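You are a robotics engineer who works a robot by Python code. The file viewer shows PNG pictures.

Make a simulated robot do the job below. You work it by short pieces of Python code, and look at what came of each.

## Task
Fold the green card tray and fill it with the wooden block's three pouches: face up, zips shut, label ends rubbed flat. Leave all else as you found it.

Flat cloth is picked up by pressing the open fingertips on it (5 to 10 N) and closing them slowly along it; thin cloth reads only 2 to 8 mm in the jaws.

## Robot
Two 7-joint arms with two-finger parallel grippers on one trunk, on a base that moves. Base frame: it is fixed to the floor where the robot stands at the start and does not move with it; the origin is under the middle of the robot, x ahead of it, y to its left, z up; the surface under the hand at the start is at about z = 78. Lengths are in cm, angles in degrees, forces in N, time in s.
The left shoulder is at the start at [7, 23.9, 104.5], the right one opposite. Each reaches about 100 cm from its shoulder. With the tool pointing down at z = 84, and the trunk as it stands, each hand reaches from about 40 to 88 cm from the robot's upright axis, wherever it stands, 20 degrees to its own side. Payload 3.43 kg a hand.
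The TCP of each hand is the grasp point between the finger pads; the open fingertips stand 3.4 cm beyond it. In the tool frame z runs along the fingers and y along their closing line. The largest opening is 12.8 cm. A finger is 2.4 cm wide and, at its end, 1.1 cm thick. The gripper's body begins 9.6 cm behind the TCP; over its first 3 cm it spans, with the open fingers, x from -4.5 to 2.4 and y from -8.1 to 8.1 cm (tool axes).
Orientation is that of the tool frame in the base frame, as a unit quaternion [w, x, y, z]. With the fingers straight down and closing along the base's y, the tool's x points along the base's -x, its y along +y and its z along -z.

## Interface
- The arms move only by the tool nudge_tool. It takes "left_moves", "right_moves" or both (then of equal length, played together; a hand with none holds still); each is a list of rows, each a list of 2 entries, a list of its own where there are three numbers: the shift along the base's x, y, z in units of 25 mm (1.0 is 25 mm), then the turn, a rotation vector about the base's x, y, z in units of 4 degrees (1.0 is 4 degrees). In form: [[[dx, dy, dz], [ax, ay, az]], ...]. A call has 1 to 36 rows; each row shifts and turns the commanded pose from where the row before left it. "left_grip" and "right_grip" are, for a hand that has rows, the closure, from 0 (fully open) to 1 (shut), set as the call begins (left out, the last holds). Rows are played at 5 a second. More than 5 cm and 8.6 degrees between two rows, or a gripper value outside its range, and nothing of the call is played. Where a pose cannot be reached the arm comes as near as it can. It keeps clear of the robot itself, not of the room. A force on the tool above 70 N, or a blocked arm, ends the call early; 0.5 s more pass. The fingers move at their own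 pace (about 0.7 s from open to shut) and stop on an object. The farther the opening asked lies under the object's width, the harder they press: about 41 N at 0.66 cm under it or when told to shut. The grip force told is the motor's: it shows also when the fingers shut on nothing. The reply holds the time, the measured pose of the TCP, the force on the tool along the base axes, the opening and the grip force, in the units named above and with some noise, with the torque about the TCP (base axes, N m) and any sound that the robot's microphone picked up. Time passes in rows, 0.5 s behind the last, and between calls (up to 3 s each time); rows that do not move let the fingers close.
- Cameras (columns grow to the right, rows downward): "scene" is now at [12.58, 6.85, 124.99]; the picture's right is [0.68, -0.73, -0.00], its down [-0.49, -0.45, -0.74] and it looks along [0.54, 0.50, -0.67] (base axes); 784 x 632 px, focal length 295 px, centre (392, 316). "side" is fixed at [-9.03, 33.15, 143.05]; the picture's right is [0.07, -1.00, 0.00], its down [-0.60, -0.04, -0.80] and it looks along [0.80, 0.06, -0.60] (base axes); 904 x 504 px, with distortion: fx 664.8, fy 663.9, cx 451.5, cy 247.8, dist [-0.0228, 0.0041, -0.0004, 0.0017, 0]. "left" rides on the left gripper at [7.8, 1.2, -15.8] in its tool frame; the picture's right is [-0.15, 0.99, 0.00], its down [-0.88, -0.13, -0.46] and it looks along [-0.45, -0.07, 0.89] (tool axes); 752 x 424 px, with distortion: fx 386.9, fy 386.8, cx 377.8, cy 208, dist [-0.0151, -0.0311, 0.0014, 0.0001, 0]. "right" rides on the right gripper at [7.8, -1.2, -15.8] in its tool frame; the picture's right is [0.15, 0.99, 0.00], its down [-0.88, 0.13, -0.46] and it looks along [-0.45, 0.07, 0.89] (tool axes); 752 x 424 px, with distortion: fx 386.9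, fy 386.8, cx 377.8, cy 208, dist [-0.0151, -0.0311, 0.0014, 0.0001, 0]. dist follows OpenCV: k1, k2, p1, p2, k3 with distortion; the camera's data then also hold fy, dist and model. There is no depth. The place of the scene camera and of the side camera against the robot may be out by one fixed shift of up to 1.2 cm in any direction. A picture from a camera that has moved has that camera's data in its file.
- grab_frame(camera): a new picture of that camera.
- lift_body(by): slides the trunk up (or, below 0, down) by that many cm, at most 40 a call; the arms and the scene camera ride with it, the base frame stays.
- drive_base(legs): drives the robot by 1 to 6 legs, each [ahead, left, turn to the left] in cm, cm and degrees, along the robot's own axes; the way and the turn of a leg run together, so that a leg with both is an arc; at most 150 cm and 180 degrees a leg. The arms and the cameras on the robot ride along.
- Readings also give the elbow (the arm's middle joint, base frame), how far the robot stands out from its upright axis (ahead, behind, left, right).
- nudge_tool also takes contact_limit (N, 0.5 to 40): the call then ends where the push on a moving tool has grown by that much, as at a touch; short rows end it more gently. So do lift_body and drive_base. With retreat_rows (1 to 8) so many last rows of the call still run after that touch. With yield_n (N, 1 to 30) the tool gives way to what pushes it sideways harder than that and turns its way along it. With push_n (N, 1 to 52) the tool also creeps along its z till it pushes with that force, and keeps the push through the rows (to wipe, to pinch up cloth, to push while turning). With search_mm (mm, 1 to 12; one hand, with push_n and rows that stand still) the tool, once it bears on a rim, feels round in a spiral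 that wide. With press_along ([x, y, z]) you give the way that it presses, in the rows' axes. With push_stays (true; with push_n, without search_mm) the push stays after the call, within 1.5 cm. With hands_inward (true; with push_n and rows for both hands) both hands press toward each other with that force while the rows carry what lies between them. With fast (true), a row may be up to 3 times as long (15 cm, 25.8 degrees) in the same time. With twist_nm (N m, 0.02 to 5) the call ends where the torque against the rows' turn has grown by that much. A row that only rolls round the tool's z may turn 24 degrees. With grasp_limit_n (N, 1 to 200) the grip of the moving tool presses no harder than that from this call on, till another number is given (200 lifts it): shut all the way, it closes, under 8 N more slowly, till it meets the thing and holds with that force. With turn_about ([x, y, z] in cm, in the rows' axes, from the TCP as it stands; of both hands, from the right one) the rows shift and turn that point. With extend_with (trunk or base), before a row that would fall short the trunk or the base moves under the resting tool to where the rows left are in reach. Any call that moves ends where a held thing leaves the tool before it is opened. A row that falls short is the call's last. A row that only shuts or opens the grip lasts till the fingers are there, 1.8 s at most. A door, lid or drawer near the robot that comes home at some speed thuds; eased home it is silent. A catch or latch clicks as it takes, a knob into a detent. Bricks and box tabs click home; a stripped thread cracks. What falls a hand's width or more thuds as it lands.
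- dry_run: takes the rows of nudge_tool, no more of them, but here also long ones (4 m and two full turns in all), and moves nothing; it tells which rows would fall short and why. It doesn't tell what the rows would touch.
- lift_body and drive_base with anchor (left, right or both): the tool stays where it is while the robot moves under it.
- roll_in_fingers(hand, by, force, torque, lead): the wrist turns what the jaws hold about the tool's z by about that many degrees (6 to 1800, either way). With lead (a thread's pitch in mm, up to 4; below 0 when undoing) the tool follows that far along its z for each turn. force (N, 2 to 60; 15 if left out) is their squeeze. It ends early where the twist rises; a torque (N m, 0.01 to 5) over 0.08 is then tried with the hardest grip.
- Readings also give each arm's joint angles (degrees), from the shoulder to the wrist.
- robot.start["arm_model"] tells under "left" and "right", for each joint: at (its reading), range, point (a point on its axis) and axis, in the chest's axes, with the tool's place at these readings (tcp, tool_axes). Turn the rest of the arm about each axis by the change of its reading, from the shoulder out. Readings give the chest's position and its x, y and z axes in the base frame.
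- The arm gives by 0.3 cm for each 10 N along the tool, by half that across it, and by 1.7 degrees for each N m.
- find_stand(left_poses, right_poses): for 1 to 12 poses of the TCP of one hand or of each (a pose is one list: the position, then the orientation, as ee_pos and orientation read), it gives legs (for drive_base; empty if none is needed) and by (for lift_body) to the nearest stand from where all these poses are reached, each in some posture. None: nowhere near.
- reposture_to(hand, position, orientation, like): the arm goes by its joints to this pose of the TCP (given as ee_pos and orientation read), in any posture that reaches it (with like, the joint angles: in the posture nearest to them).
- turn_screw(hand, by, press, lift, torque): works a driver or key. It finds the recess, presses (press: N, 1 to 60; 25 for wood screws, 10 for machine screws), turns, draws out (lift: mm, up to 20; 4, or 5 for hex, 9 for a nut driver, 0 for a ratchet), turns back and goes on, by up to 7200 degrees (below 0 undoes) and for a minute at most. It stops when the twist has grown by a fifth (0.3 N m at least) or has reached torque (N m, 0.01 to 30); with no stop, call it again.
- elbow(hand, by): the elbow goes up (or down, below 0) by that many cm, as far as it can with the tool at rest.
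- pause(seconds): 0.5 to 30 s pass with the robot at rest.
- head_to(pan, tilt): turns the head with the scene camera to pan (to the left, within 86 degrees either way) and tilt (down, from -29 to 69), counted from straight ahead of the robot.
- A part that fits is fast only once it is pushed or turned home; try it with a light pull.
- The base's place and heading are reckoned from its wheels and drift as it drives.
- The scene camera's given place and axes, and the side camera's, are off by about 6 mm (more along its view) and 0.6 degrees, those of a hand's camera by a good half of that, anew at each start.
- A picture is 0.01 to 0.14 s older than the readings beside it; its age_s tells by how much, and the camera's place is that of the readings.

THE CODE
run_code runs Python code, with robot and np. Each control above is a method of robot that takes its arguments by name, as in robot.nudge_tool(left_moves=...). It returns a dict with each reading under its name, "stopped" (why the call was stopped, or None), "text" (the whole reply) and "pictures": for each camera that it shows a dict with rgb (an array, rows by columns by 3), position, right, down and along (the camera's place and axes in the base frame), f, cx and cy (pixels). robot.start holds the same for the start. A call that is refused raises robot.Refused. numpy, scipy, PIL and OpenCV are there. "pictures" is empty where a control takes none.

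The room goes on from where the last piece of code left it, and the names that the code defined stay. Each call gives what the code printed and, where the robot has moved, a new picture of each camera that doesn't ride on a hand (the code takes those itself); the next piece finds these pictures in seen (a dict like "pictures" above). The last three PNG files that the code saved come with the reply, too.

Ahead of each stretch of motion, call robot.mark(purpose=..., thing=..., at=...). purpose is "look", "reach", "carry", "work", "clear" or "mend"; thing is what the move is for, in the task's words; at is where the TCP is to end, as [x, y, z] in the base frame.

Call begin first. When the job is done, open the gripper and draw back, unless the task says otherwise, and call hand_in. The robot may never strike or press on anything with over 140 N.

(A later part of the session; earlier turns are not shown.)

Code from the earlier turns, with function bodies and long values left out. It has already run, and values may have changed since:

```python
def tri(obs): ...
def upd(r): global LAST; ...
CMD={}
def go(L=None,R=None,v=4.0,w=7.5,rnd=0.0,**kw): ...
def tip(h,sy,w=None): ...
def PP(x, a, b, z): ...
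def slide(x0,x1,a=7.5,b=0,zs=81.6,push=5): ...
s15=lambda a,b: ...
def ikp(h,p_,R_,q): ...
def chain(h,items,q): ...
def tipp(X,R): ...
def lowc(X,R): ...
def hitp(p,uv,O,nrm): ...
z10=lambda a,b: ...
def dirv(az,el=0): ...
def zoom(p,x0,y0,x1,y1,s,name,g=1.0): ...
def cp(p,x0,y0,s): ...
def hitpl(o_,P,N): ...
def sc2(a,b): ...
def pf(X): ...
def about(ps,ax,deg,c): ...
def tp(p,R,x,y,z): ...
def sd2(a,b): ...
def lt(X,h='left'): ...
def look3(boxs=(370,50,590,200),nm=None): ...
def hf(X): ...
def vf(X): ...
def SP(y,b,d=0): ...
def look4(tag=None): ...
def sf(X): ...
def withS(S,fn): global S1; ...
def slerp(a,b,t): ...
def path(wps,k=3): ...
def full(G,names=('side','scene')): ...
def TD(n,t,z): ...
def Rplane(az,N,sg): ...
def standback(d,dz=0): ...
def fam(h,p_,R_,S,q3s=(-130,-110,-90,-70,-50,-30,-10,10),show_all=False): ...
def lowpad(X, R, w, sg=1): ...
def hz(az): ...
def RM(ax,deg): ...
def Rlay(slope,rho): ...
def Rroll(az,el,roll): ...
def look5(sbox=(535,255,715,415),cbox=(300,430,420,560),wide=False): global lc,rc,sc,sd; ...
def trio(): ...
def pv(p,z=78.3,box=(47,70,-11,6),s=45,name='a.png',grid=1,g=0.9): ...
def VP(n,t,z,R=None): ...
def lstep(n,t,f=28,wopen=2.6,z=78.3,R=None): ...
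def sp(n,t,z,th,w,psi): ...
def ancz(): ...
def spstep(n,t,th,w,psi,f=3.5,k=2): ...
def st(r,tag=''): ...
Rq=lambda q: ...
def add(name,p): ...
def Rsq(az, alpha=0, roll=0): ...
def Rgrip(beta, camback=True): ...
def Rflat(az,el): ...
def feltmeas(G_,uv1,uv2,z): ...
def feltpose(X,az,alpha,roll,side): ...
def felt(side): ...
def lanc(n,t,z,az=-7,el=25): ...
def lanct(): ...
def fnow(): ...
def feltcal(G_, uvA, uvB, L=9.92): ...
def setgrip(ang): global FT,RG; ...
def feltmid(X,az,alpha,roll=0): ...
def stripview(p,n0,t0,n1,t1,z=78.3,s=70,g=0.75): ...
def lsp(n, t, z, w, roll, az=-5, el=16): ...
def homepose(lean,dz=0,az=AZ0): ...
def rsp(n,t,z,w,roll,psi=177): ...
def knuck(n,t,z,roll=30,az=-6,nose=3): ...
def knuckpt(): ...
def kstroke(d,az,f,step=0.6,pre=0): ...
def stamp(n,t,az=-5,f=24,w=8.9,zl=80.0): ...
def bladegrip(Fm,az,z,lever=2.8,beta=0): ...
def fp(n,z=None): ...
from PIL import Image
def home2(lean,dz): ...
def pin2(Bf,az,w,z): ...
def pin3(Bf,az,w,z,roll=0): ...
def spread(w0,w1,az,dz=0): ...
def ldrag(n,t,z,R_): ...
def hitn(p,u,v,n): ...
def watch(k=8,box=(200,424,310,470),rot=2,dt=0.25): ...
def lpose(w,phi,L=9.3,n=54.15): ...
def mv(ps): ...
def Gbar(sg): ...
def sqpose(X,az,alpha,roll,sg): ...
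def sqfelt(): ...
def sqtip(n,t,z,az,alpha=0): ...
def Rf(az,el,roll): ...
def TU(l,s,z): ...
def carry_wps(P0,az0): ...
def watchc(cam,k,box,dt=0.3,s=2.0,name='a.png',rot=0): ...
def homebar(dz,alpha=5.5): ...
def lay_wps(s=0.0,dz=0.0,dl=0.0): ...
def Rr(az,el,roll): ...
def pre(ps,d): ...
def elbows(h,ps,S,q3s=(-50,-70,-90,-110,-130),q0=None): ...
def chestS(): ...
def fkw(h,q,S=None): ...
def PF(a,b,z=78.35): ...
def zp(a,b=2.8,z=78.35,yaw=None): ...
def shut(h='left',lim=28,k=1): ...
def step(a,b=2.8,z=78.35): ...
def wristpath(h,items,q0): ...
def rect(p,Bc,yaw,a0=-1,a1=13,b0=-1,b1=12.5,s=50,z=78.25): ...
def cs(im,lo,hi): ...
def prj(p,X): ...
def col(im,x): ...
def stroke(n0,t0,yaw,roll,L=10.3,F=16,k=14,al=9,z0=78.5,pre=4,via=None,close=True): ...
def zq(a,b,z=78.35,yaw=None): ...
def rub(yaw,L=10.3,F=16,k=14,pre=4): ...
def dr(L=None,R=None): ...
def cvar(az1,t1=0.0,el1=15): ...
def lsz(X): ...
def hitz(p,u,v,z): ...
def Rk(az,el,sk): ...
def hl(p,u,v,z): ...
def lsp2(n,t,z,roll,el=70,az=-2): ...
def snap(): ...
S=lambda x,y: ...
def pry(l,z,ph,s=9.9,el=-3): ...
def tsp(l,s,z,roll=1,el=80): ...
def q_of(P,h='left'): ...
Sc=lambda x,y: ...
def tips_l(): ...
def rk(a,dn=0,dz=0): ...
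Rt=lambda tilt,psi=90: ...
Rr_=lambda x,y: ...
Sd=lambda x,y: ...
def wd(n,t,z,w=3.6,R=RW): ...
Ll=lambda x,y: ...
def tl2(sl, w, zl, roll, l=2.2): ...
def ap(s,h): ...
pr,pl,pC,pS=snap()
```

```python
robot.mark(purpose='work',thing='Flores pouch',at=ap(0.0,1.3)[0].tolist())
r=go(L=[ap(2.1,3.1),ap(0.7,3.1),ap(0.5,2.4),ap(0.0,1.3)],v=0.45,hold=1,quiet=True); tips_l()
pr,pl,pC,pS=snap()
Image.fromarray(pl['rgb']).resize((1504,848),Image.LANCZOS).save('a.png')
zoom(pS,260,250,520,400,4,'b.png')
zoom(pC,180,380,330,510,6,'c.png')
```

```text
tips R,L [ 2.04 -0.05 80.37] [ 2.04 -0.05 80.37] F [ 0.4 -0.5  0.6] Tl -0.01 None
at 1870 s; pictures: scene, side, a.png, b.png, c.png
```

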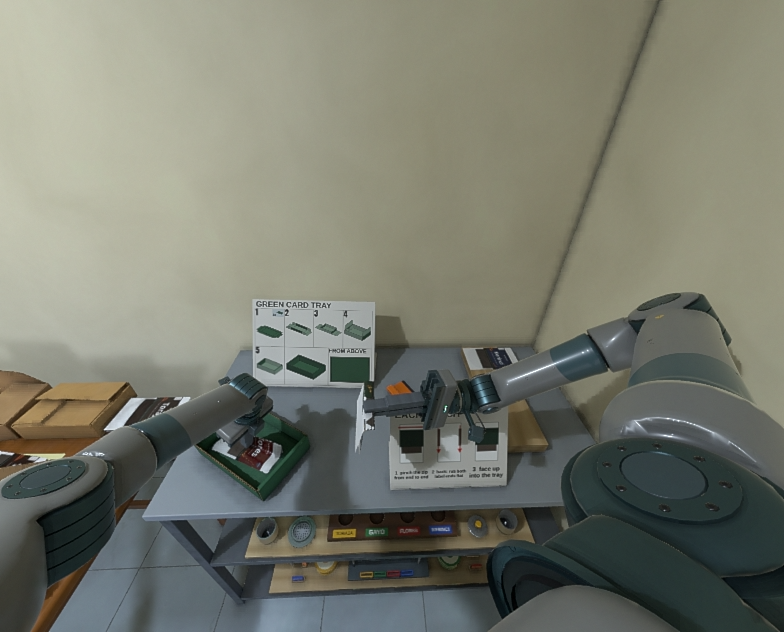

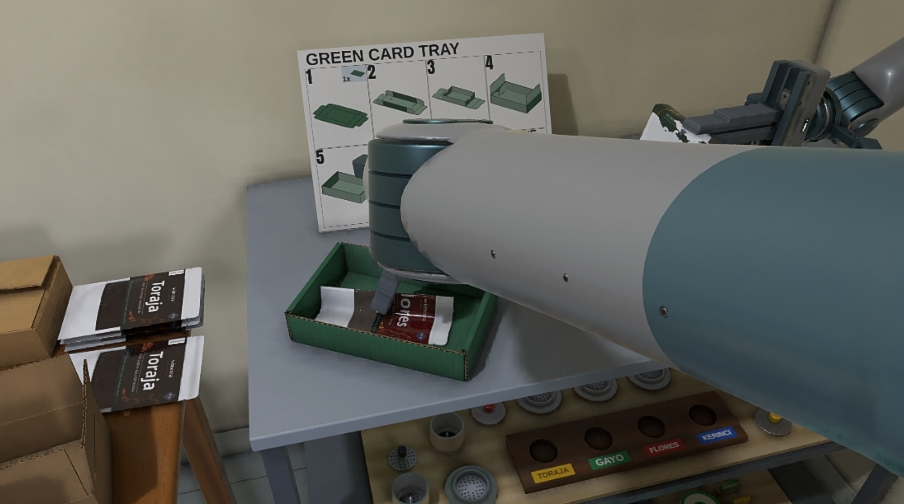

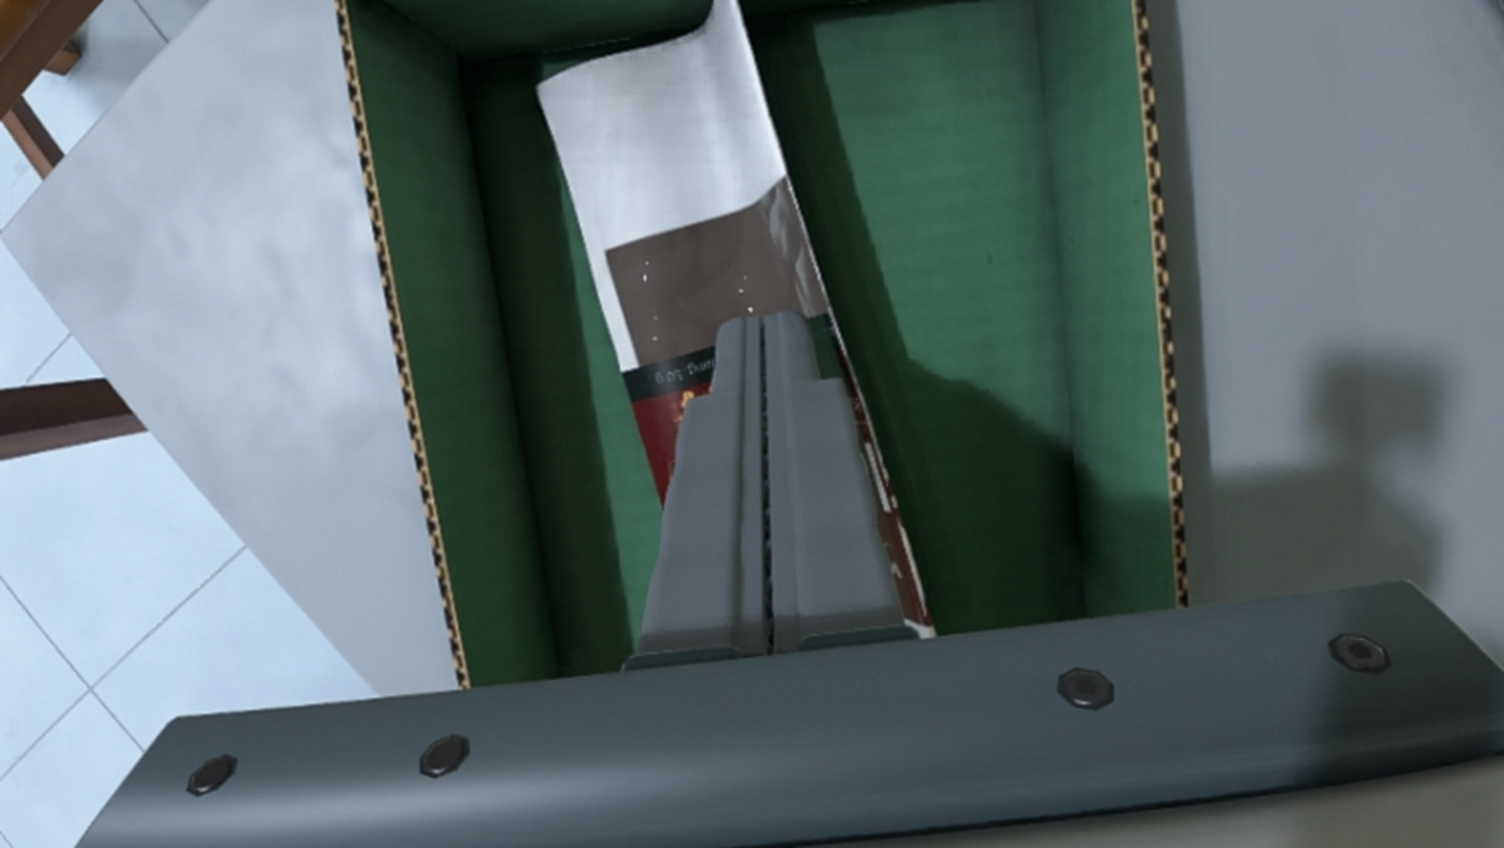

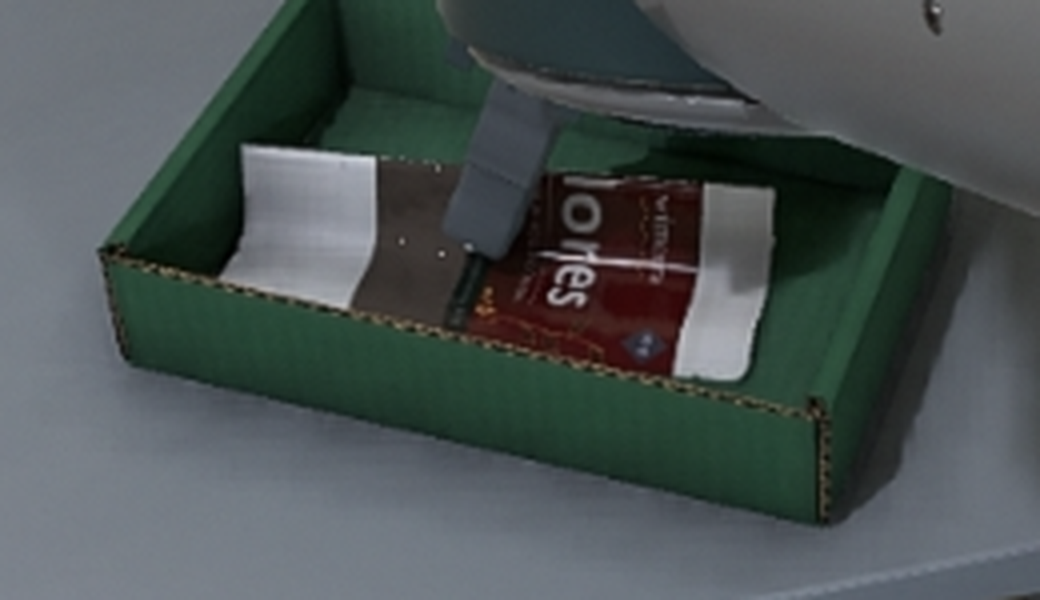

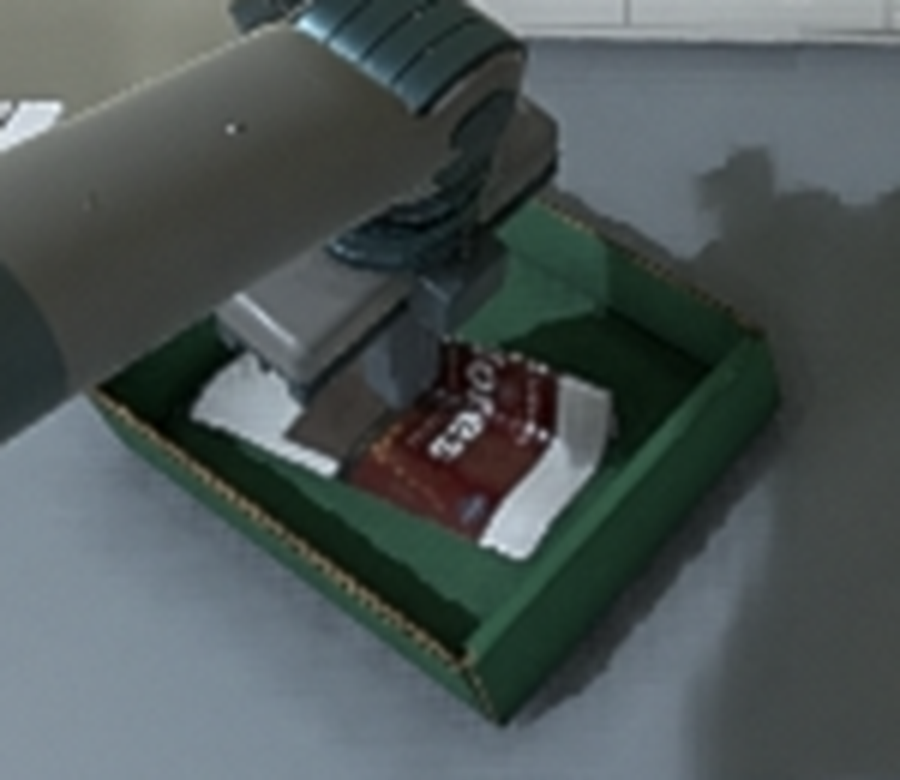

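```python
robot.mark(purpose='mend',thing='Flores pouch',at=ap(-3.6,5.2)[0].tolist())
r=go(L=[ap(0.5,2.2),ap(0.5,5.2),ap(-3.6,5.2)],v=1.0,rnd=0.5,hold=2,quiet=True); tips_l()
pr,pl,pC,pS=snap()
Image.fromarray(pl['rgb']).resize((1504,848),Image.LANCZOS).save('a.png')
zoom(pS,260,250,520,400,4,'b.png')
zoom(pC,180,380,330,510,6,'c.png')
print(lsz(np.array(pl['position'])))
```

```text
tips R,L [ 2.11 -3.58 84.14] [ 2.11 -3.58 84.14] F [-0.4  0.1 -0.5] Tl 0.01 None
[  3.22  -4.21 104.58]
at 1874 s; pictures: scene, side, a.png, b.png, c.png
```

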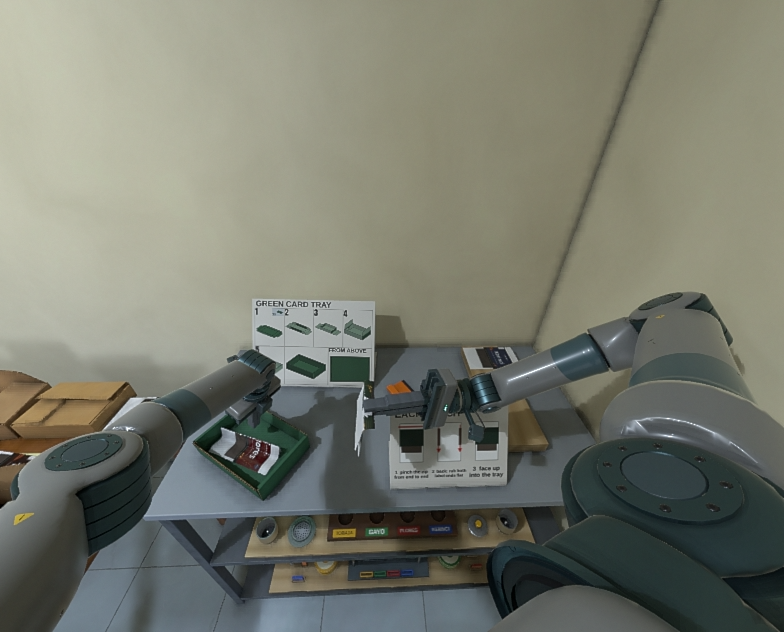

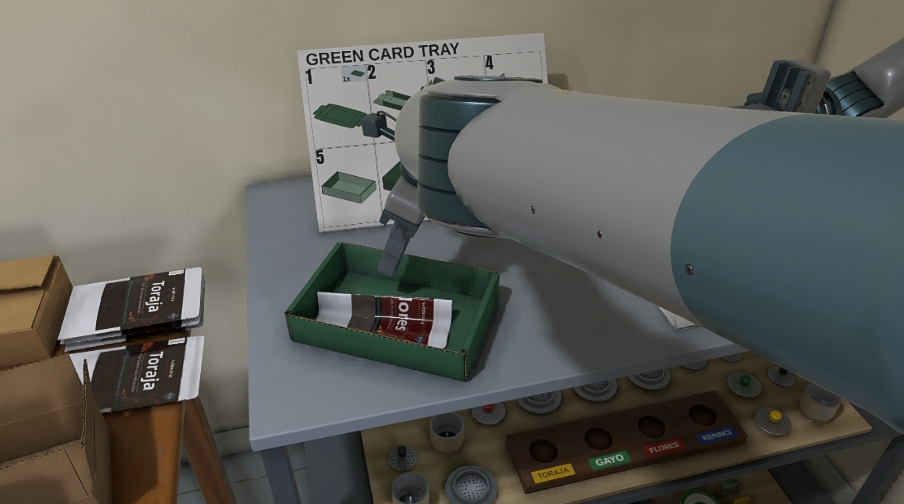

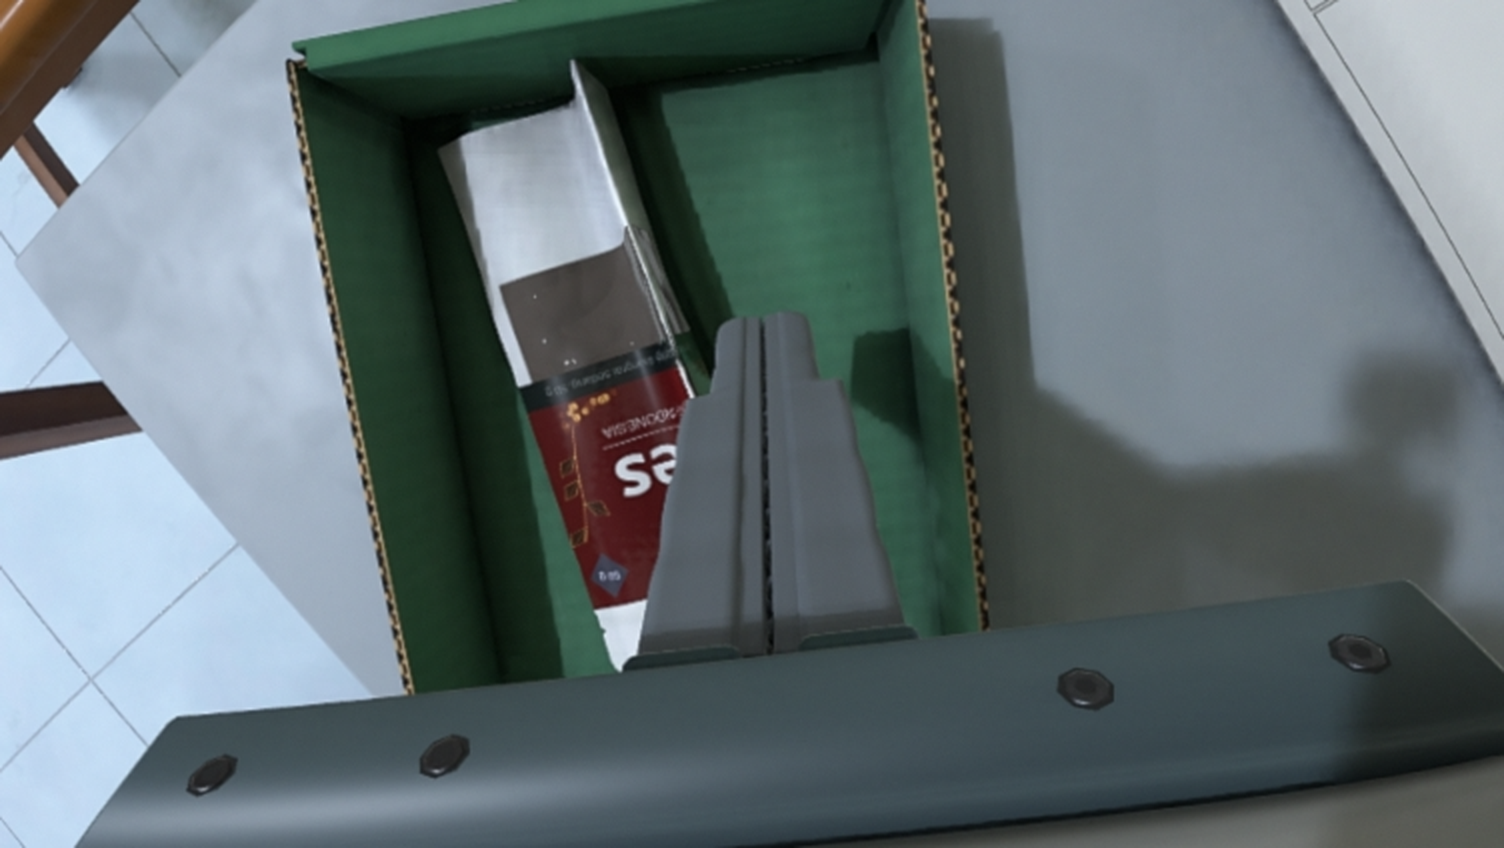

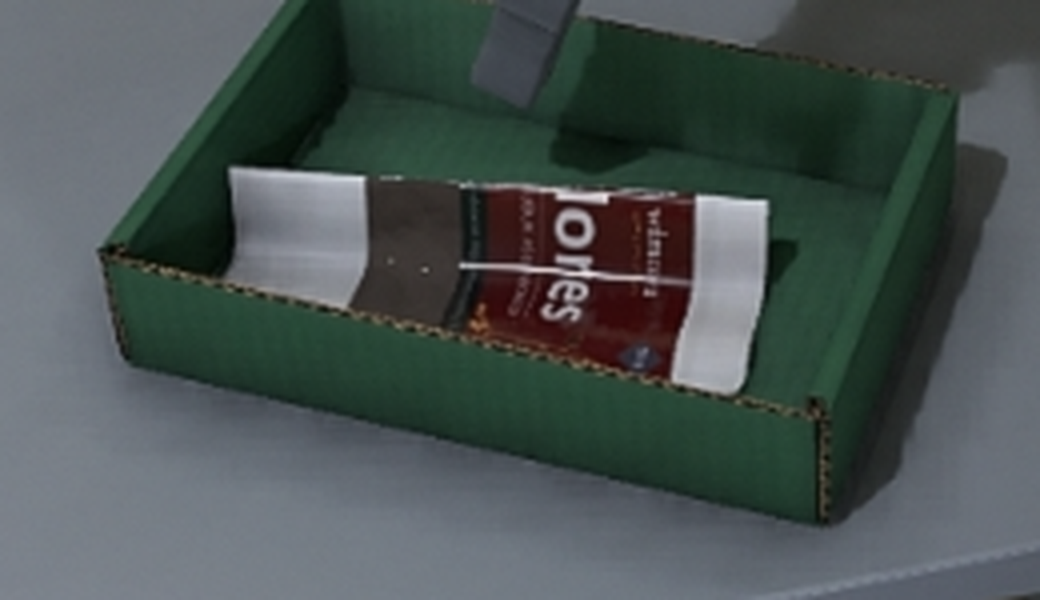

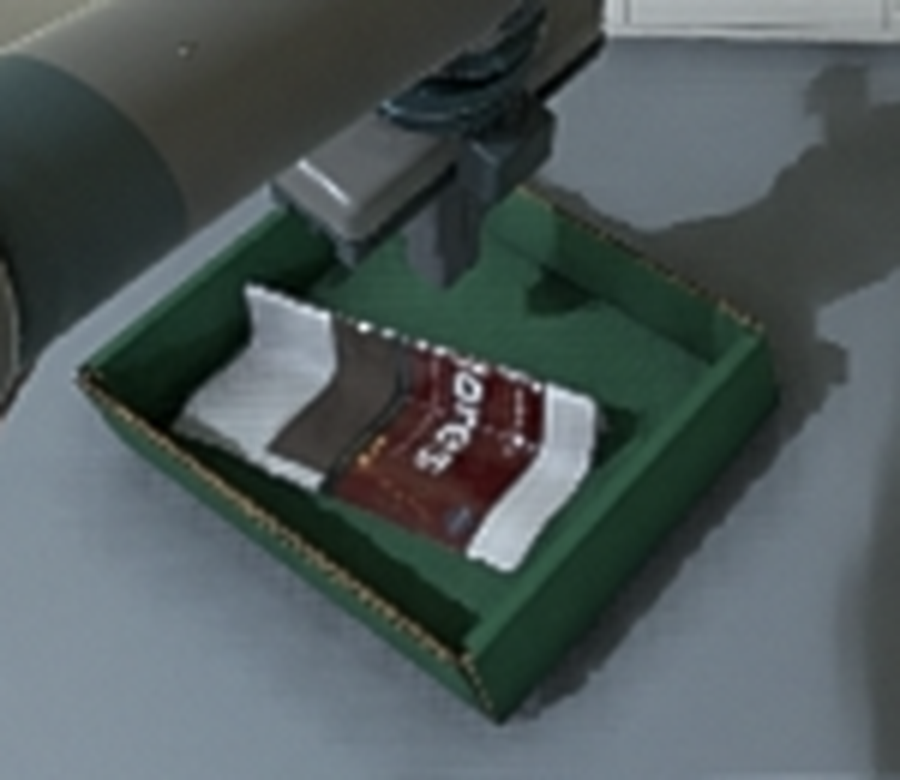

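```python
S_=lambda x,y:(pS,260+x/4,250+y/4); C_=lambda x,y:(pC,180+x/6,380+y/6); L_=lambda x,y:(pl,x/2,y/2)
for nm,o in [('apex far',[L_(573,60),S_(230,168),C_(248,285)]),('apex far LC',[L_(573,60),C_(248,285)]),('apex label',[L_(627,228),S_(366,178),C_(330,313)]),('apex label LC',[L_(627,228),C_(330,313)]),('apex label LS',[L_(627,228),S_(366,178)]),('apex near',[S_(768,200),C_(595,398)]),('left far',[L_(440,150),C_(172,428)]),('left band',[L_(518,388),C_(322,487)])]:
    X_,e=tri(o); print(nm,lsz(X_).round(2),e)
for nm,uv in [('edge far',(607,92)),('edge label',(655,235)),('edge band',(690,332))]:
    print(nm,hl(pl,uv[0]/2,uv[1]/2,78.4).round(2))
zoom(pl,200,10,400,230,5,'a.png',0.7)
```

```text
apex far [11.86  1.2  81.05] [0.24, 0.27, 0.43]
apex far LC [11.53  1.12 81.79] [0.23, 0.23]
apex label [ 6.81  0.38 81.29] [0.3, 0.31, 0.42]
apex label LC [ 6.54  0.29 82.04] [0.2, 0.2]
apex label LS [ 6.73  0.4  80.9 ] [0.15, 0.15]
apex near [-6.98 -2.95 80.81] [0.03, 0.03]
left far [10.62  6.85 78.49] [0.26, 0.26]
left band [ 2.18  5.46 78.46] [0.02, 0.02]
edge far [11.37  0.77 78.4 ]
edge label [ 6.57 -0.07 78.4 ]
edge band [ 3.21 -0.74 78.4 ]
at 1874 s; pictures: a.png
```

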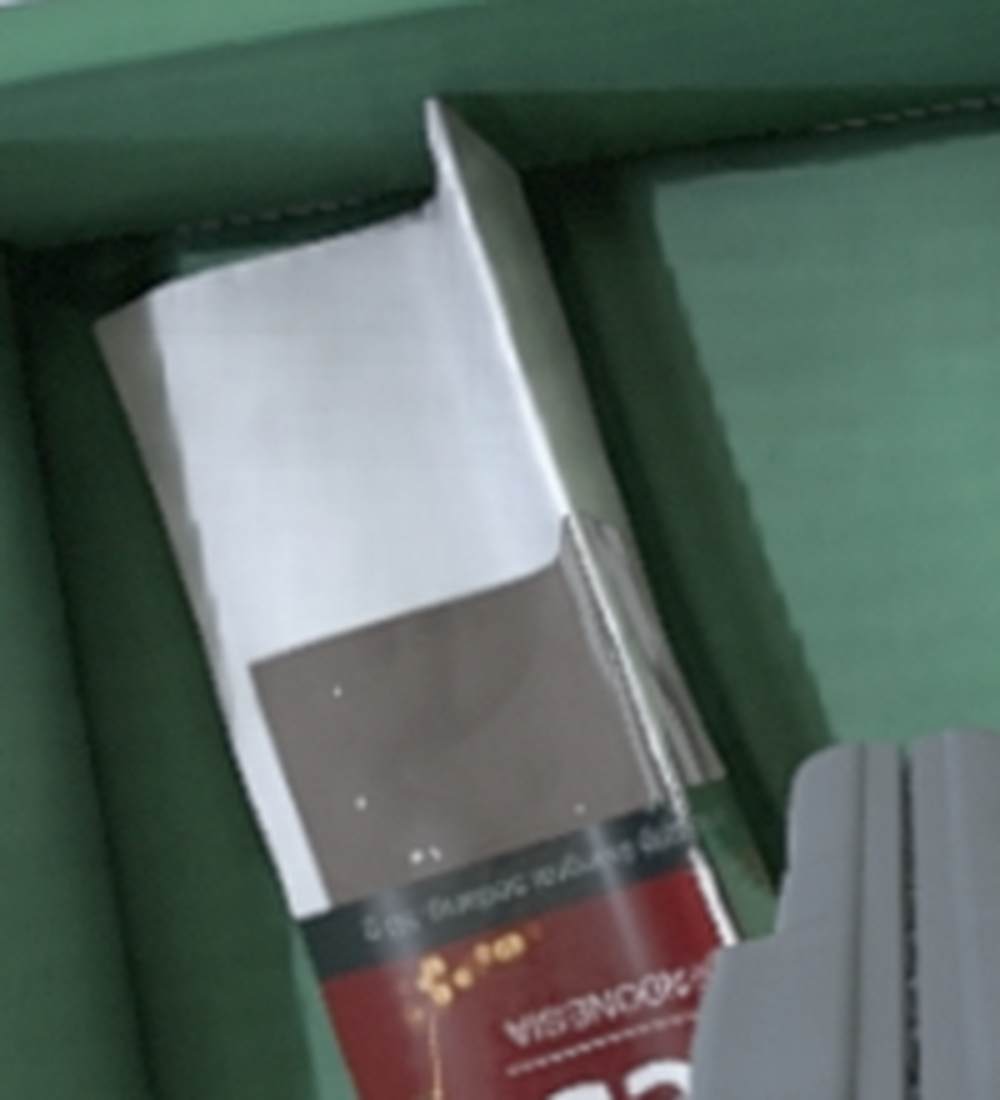

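```python
robot.mark(purpose='work',thing='Flores pouch',at=ap(0.9,2.35)[0].tolist())
r=go(L=[ap(-1.2,4.2),ap(-1.0,3.5)],v=1.0,quiet=True)
r=go(L=[ap(-0.85,3.1),ap(-0.2,2.9),ap(0.4,2.65),ap(0.9,2.35)],v=0.3,hold=1,quiet=True); tips_l()
pr,pl,pC,pS=snap()
Image.fromarray(pl['rgb']).resize((1504,848),Image.LANCZOS).save('a.png')
zoom(pS,260,250,520,400,4,'b.png')
zoom(pC,180,380,330,510,6,'c.png')
```

```text
tips R,L [ 1.99  1.05 81.23] [ 1.99  1.05 81.23] F [ 0.3 -0.8 -0.2] Tl -0.03 None
at 1879 s; pictures: scene, side, a.png, b.png, c.png
```

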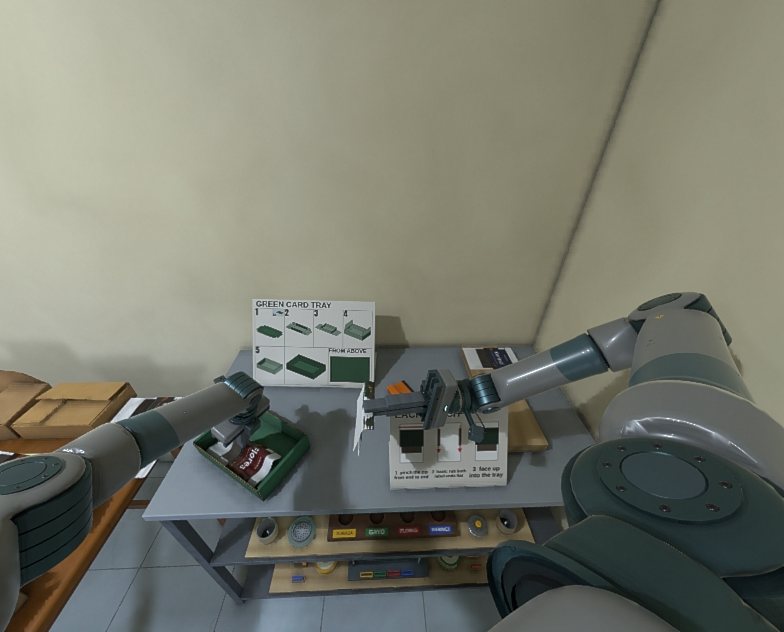

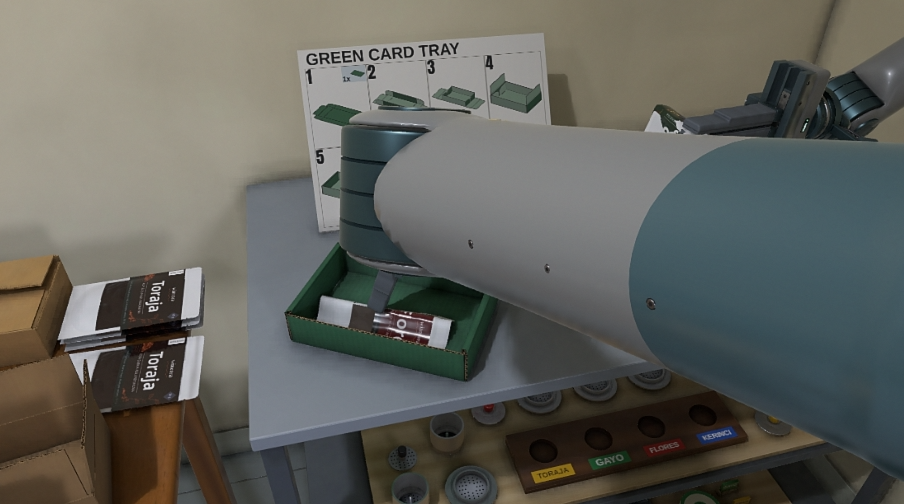

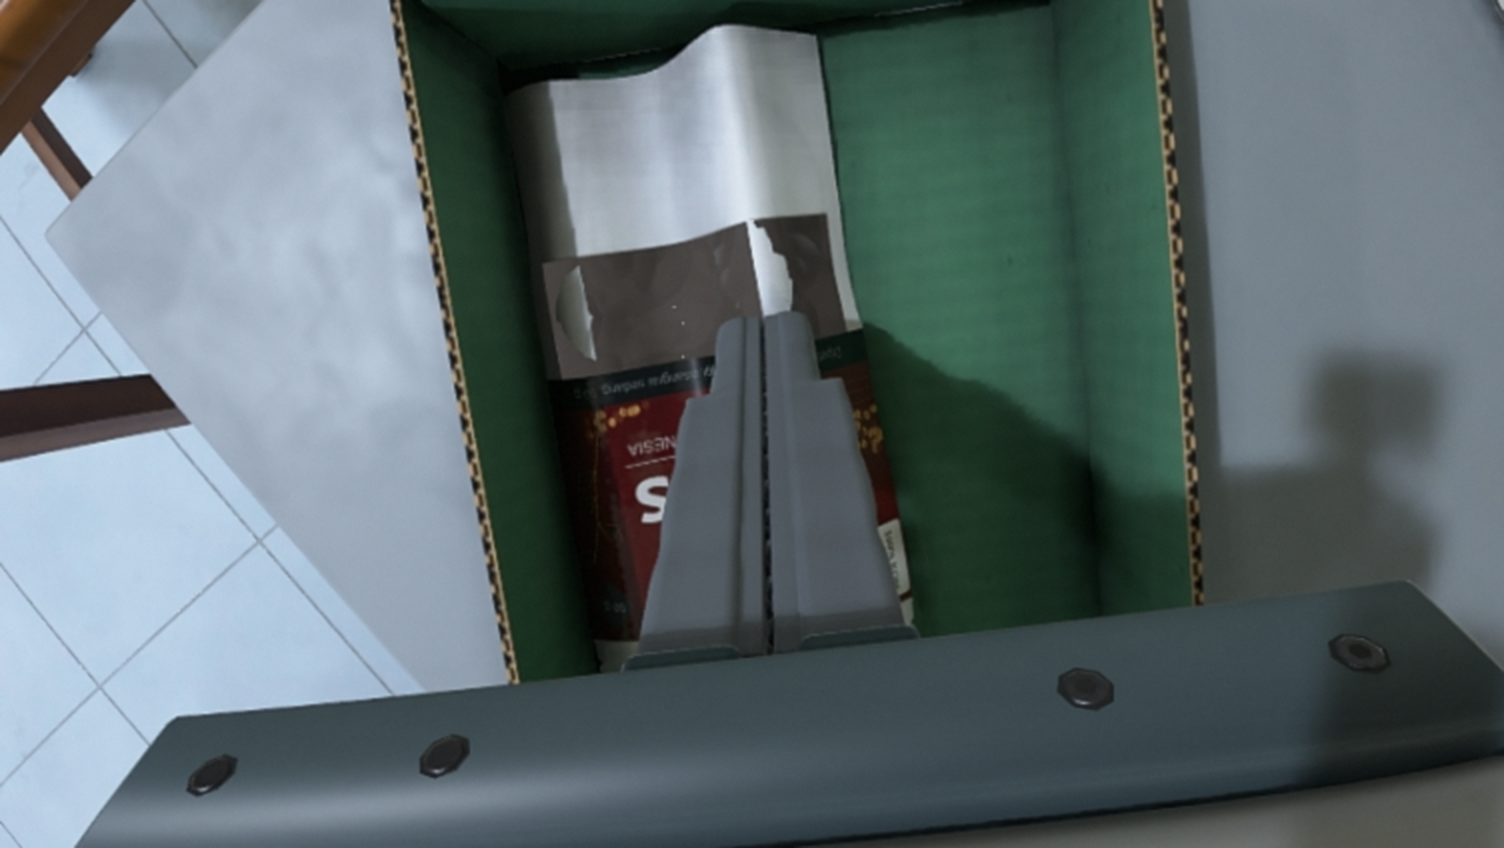

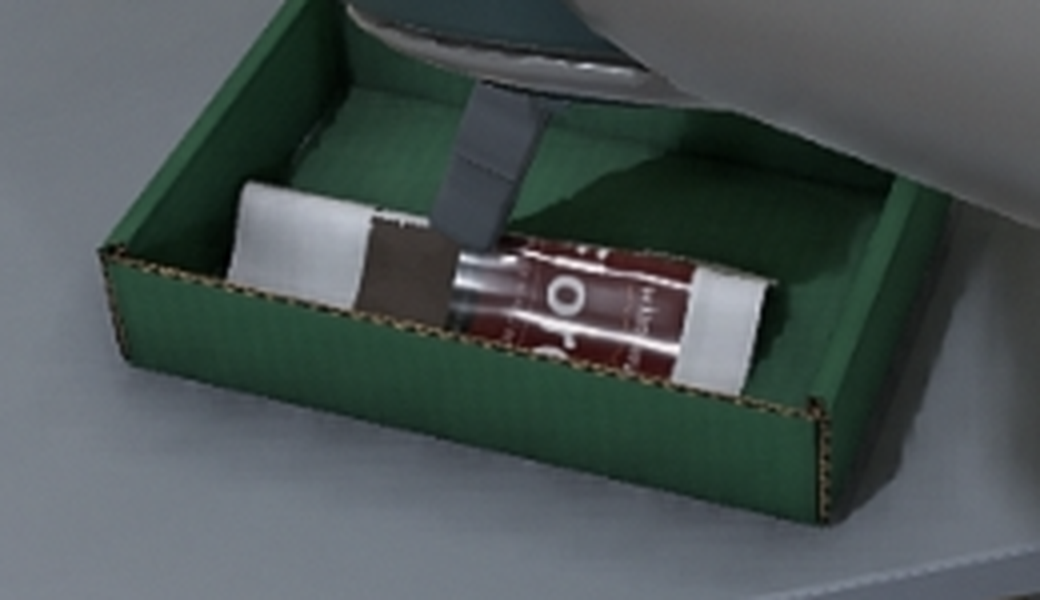

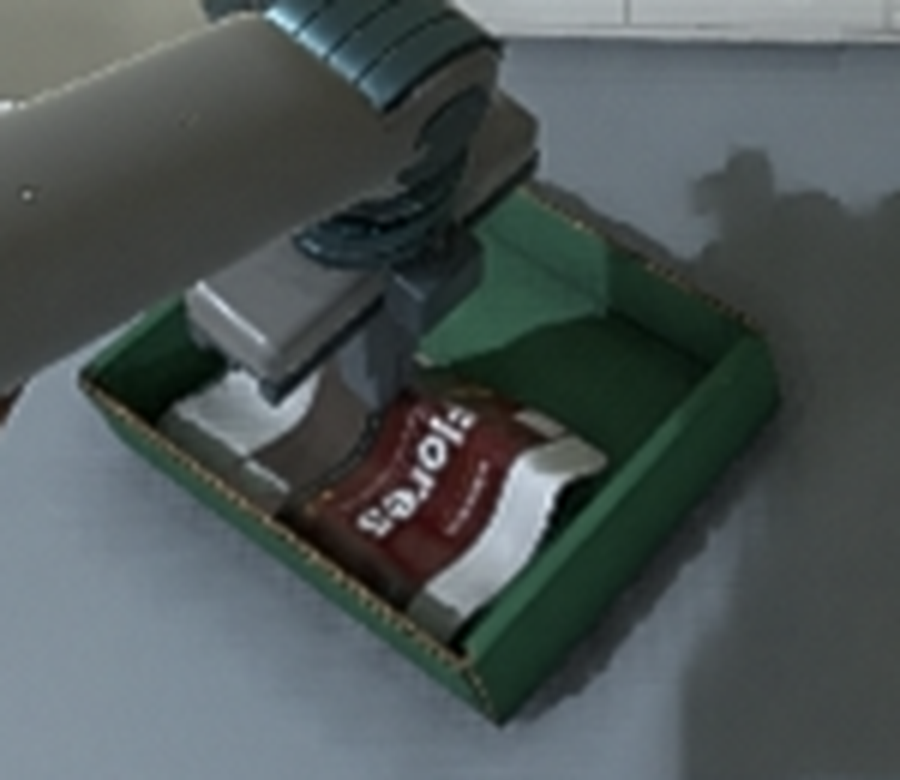

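```python
robot.mark(purpose='work',thing='Flores pouch',at=ap(-0.4,0.15)[0].tolist())
r=go(L=[ap(0.5,1.7),ap(0.0,0.9),ap(-0.4,0.15)],v=0.3,hold=1,quiet=True); tips_l()
pr,pl,pC,pS=snap()
Image.fromarray(pl['rgb']).resize((1504,848),Image.LANCZOS).save('a.png')
zoom(pS,260,250,520,400,4,'b.png')
zoom(pC,180,380,330,510,6,'c.png')
```

```text
tips R,L [ 2.13 -0.42 79.17] [ 2.13 -0.42 79.17] F [-0.2 -0.2 -0.2] Tl 0.0 None
at 1884 s; pictures: scene, side, a.png, b.png, c.png
```

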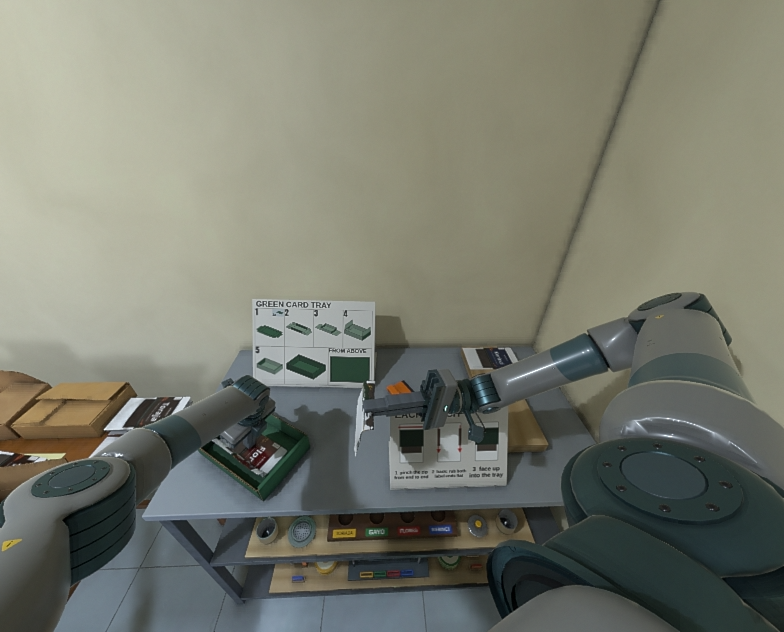

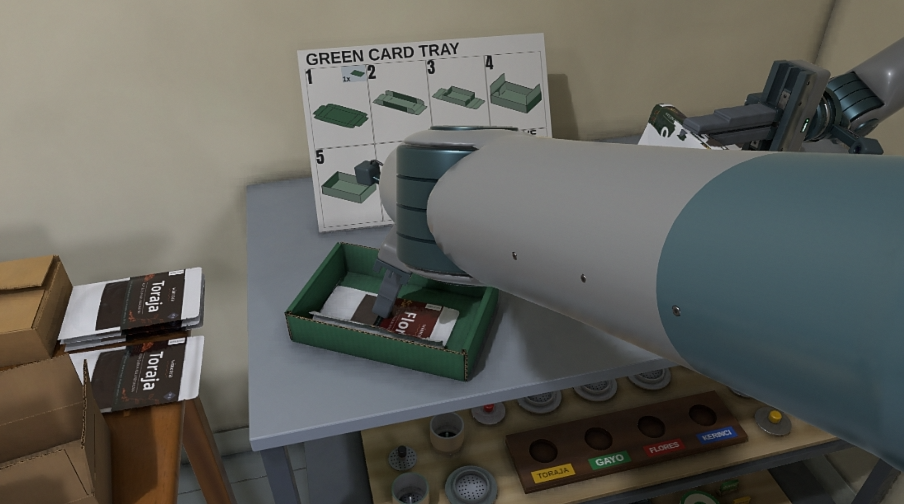

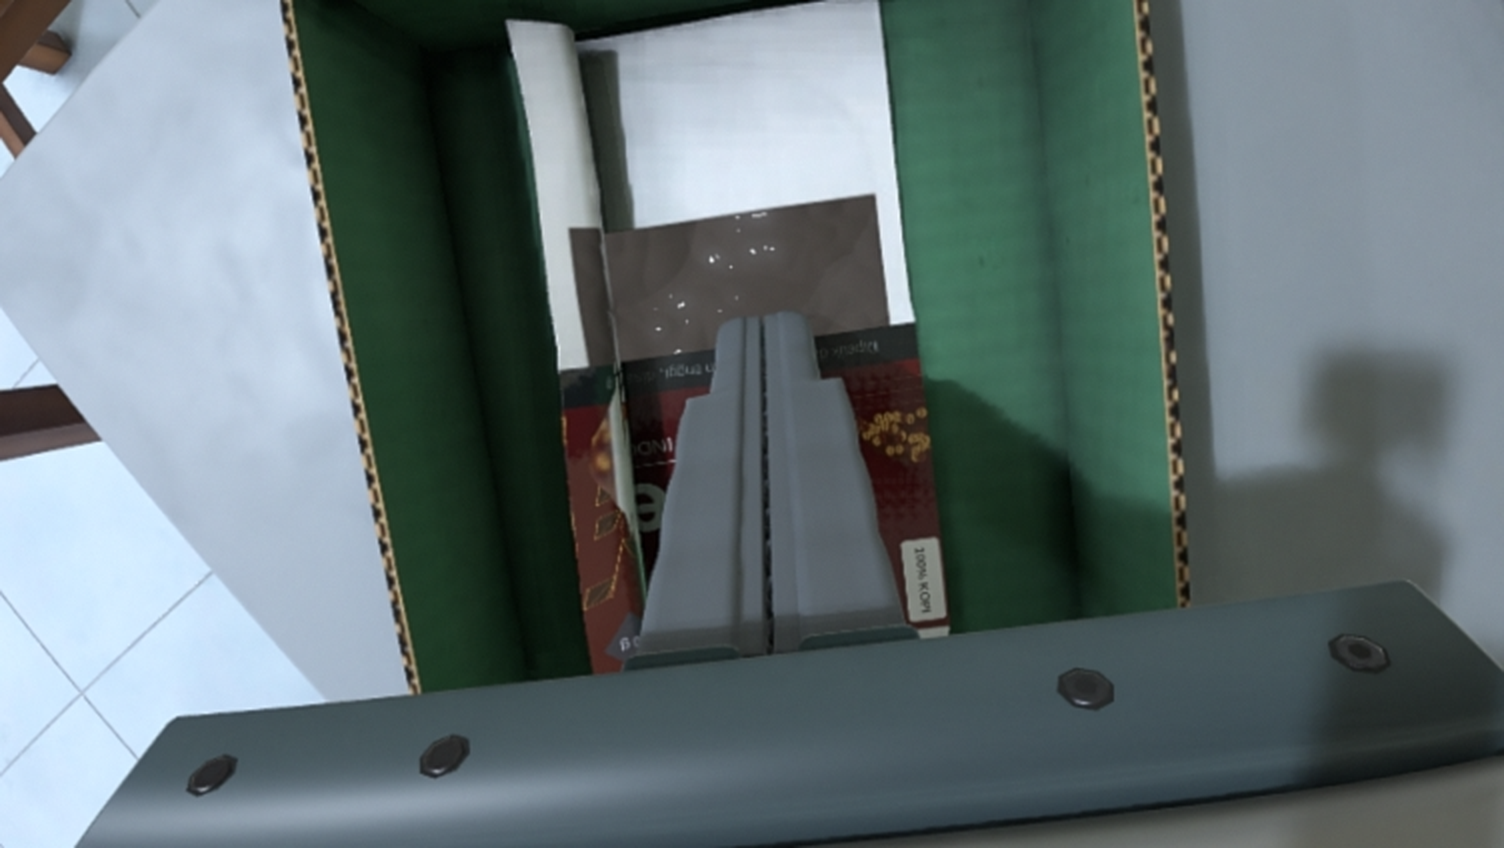

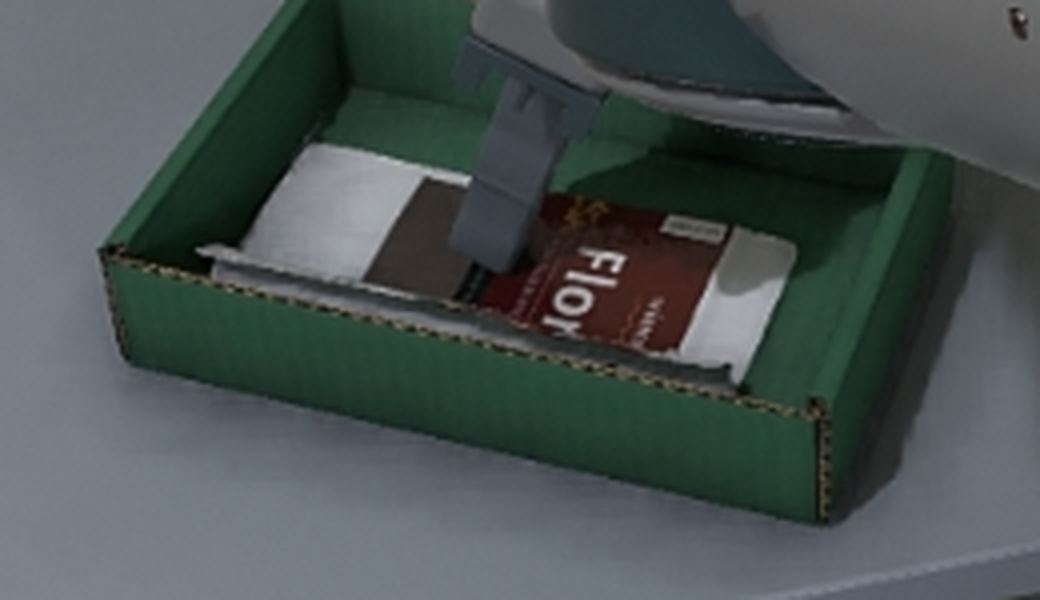

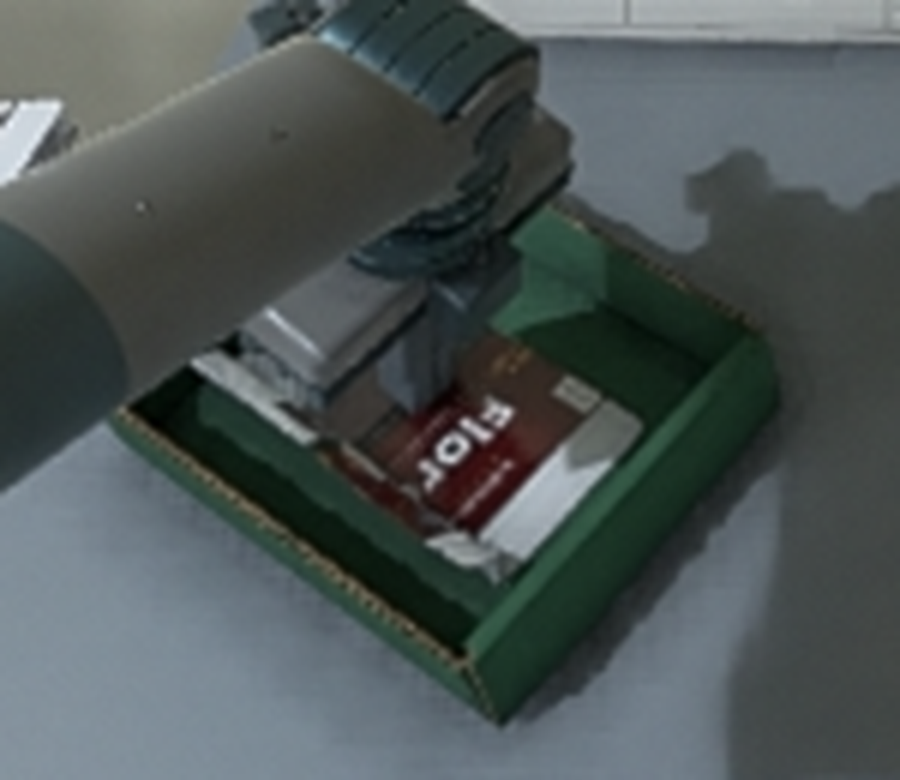

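```python
S_=lambda x,y:(pS,260+x/4,250+y/4); C_=lambda x,y:(pC,180+x/6,380+y/6); L_=lambda x,y:(pl,x/2,y/2)
for nm,o in [('outer far',[L_(507,20),C_(190,358)]),('outer band',[L_(560,370),C_(312,442)]),('top far',[L_(572,27),C_(220,350)])]:
    X_,e=tri(o); print(nm,lsz(X_).round(2),e)
for nm,uv in [('right far',(878,0)),('right band',(915,323)),('right near',(948,625))]:
    print(nm,hl(pl,uv[0]/2,uv[1]/2,78.4).round(2))
for nm,uv in [('top label',(604,232)),('top band',(620,365)),('outer band',(560,370))]:
    print(nm,hl(pl,uv[0]/2,uv[1]/2,80).round(2))
zoom(pC,195,420,295,500,10,'c.png',0.7)
```

```text
outer far [11.19  4.76 80.96] [0.24, 0.24]
outer band [ 2.77  4.81 80.8 ] [0.02, 0.02]
top far [11.15  3.5  80.03] [0.27, 0.27]
right far [10.95 -4.32 78.4 ]
right band [ 2.59 -4.25 78.4 ]
right near [-5.94 -4.16 78.4 ]
top label [ 5.98  3.34 80.  ]
top band [ 2.65  3.49 80.  ]
outer band [ 2.74  5.04 80.  ]
at 1884 s; pictures: c.png
```

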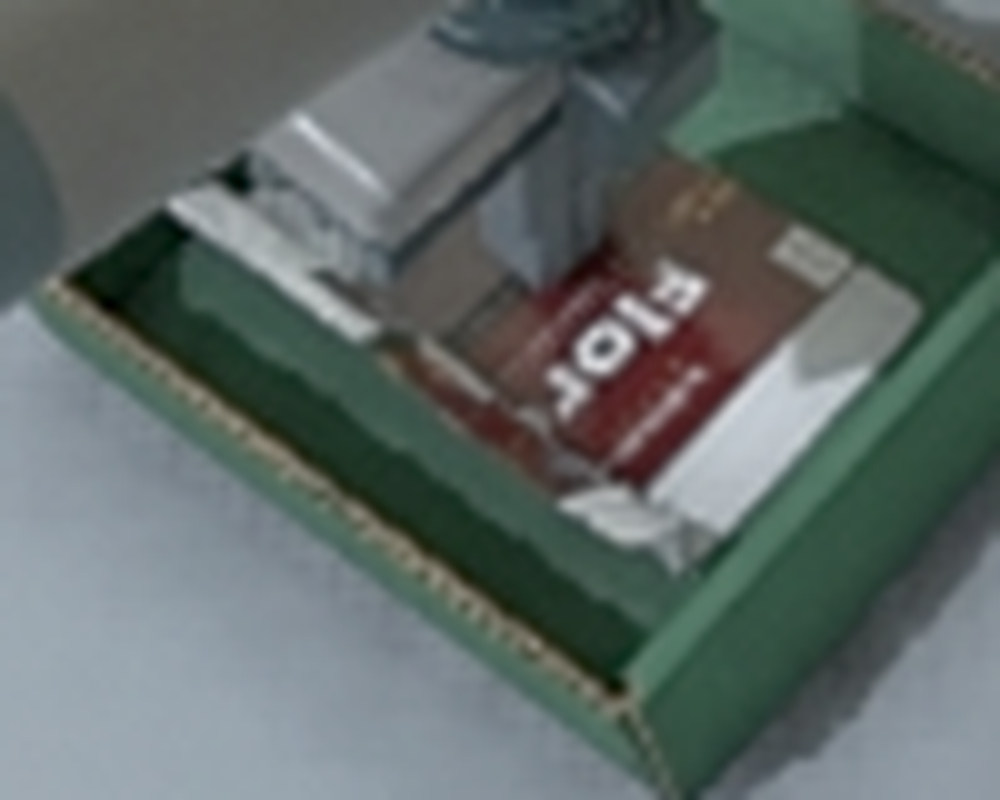

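```python
robot.mark(purpose='work',thing='Flores pouch',at=tsp(2.2,0.6,79.0,4,70)[0].tolist())
r=go(L=[tsp(2.2,-0.4,78.6,4,70)],v=0.15,w=1.5,contact_limit=3,quiet=True); tips_l()
r=robot.pause(seconds=0.5); upd(r); tips_l(); print(lsz(CMD['left'][0]+CMD['left'][1][:,2]*3.4))
```

```text
tips R,L [ 2.09 -0.34 78.95] [ 2.09 -0.34 78.95] F [0.5 0.9 0.3] Tl 0.04 stopped in row 5 (left hand): the force on the tool changed by as much as was asked; the commanded pose now lies on the row's line, as far along as the tool got
  tips R,L [ 2.2  -0.28 78.88] [ 2.2  -0.28 78.88] F [-0.9  0.3  2.5] Tl -0.03 None
[ 2.09 -0.34 78.95]
at 1887 s; pictures: scene, side
```

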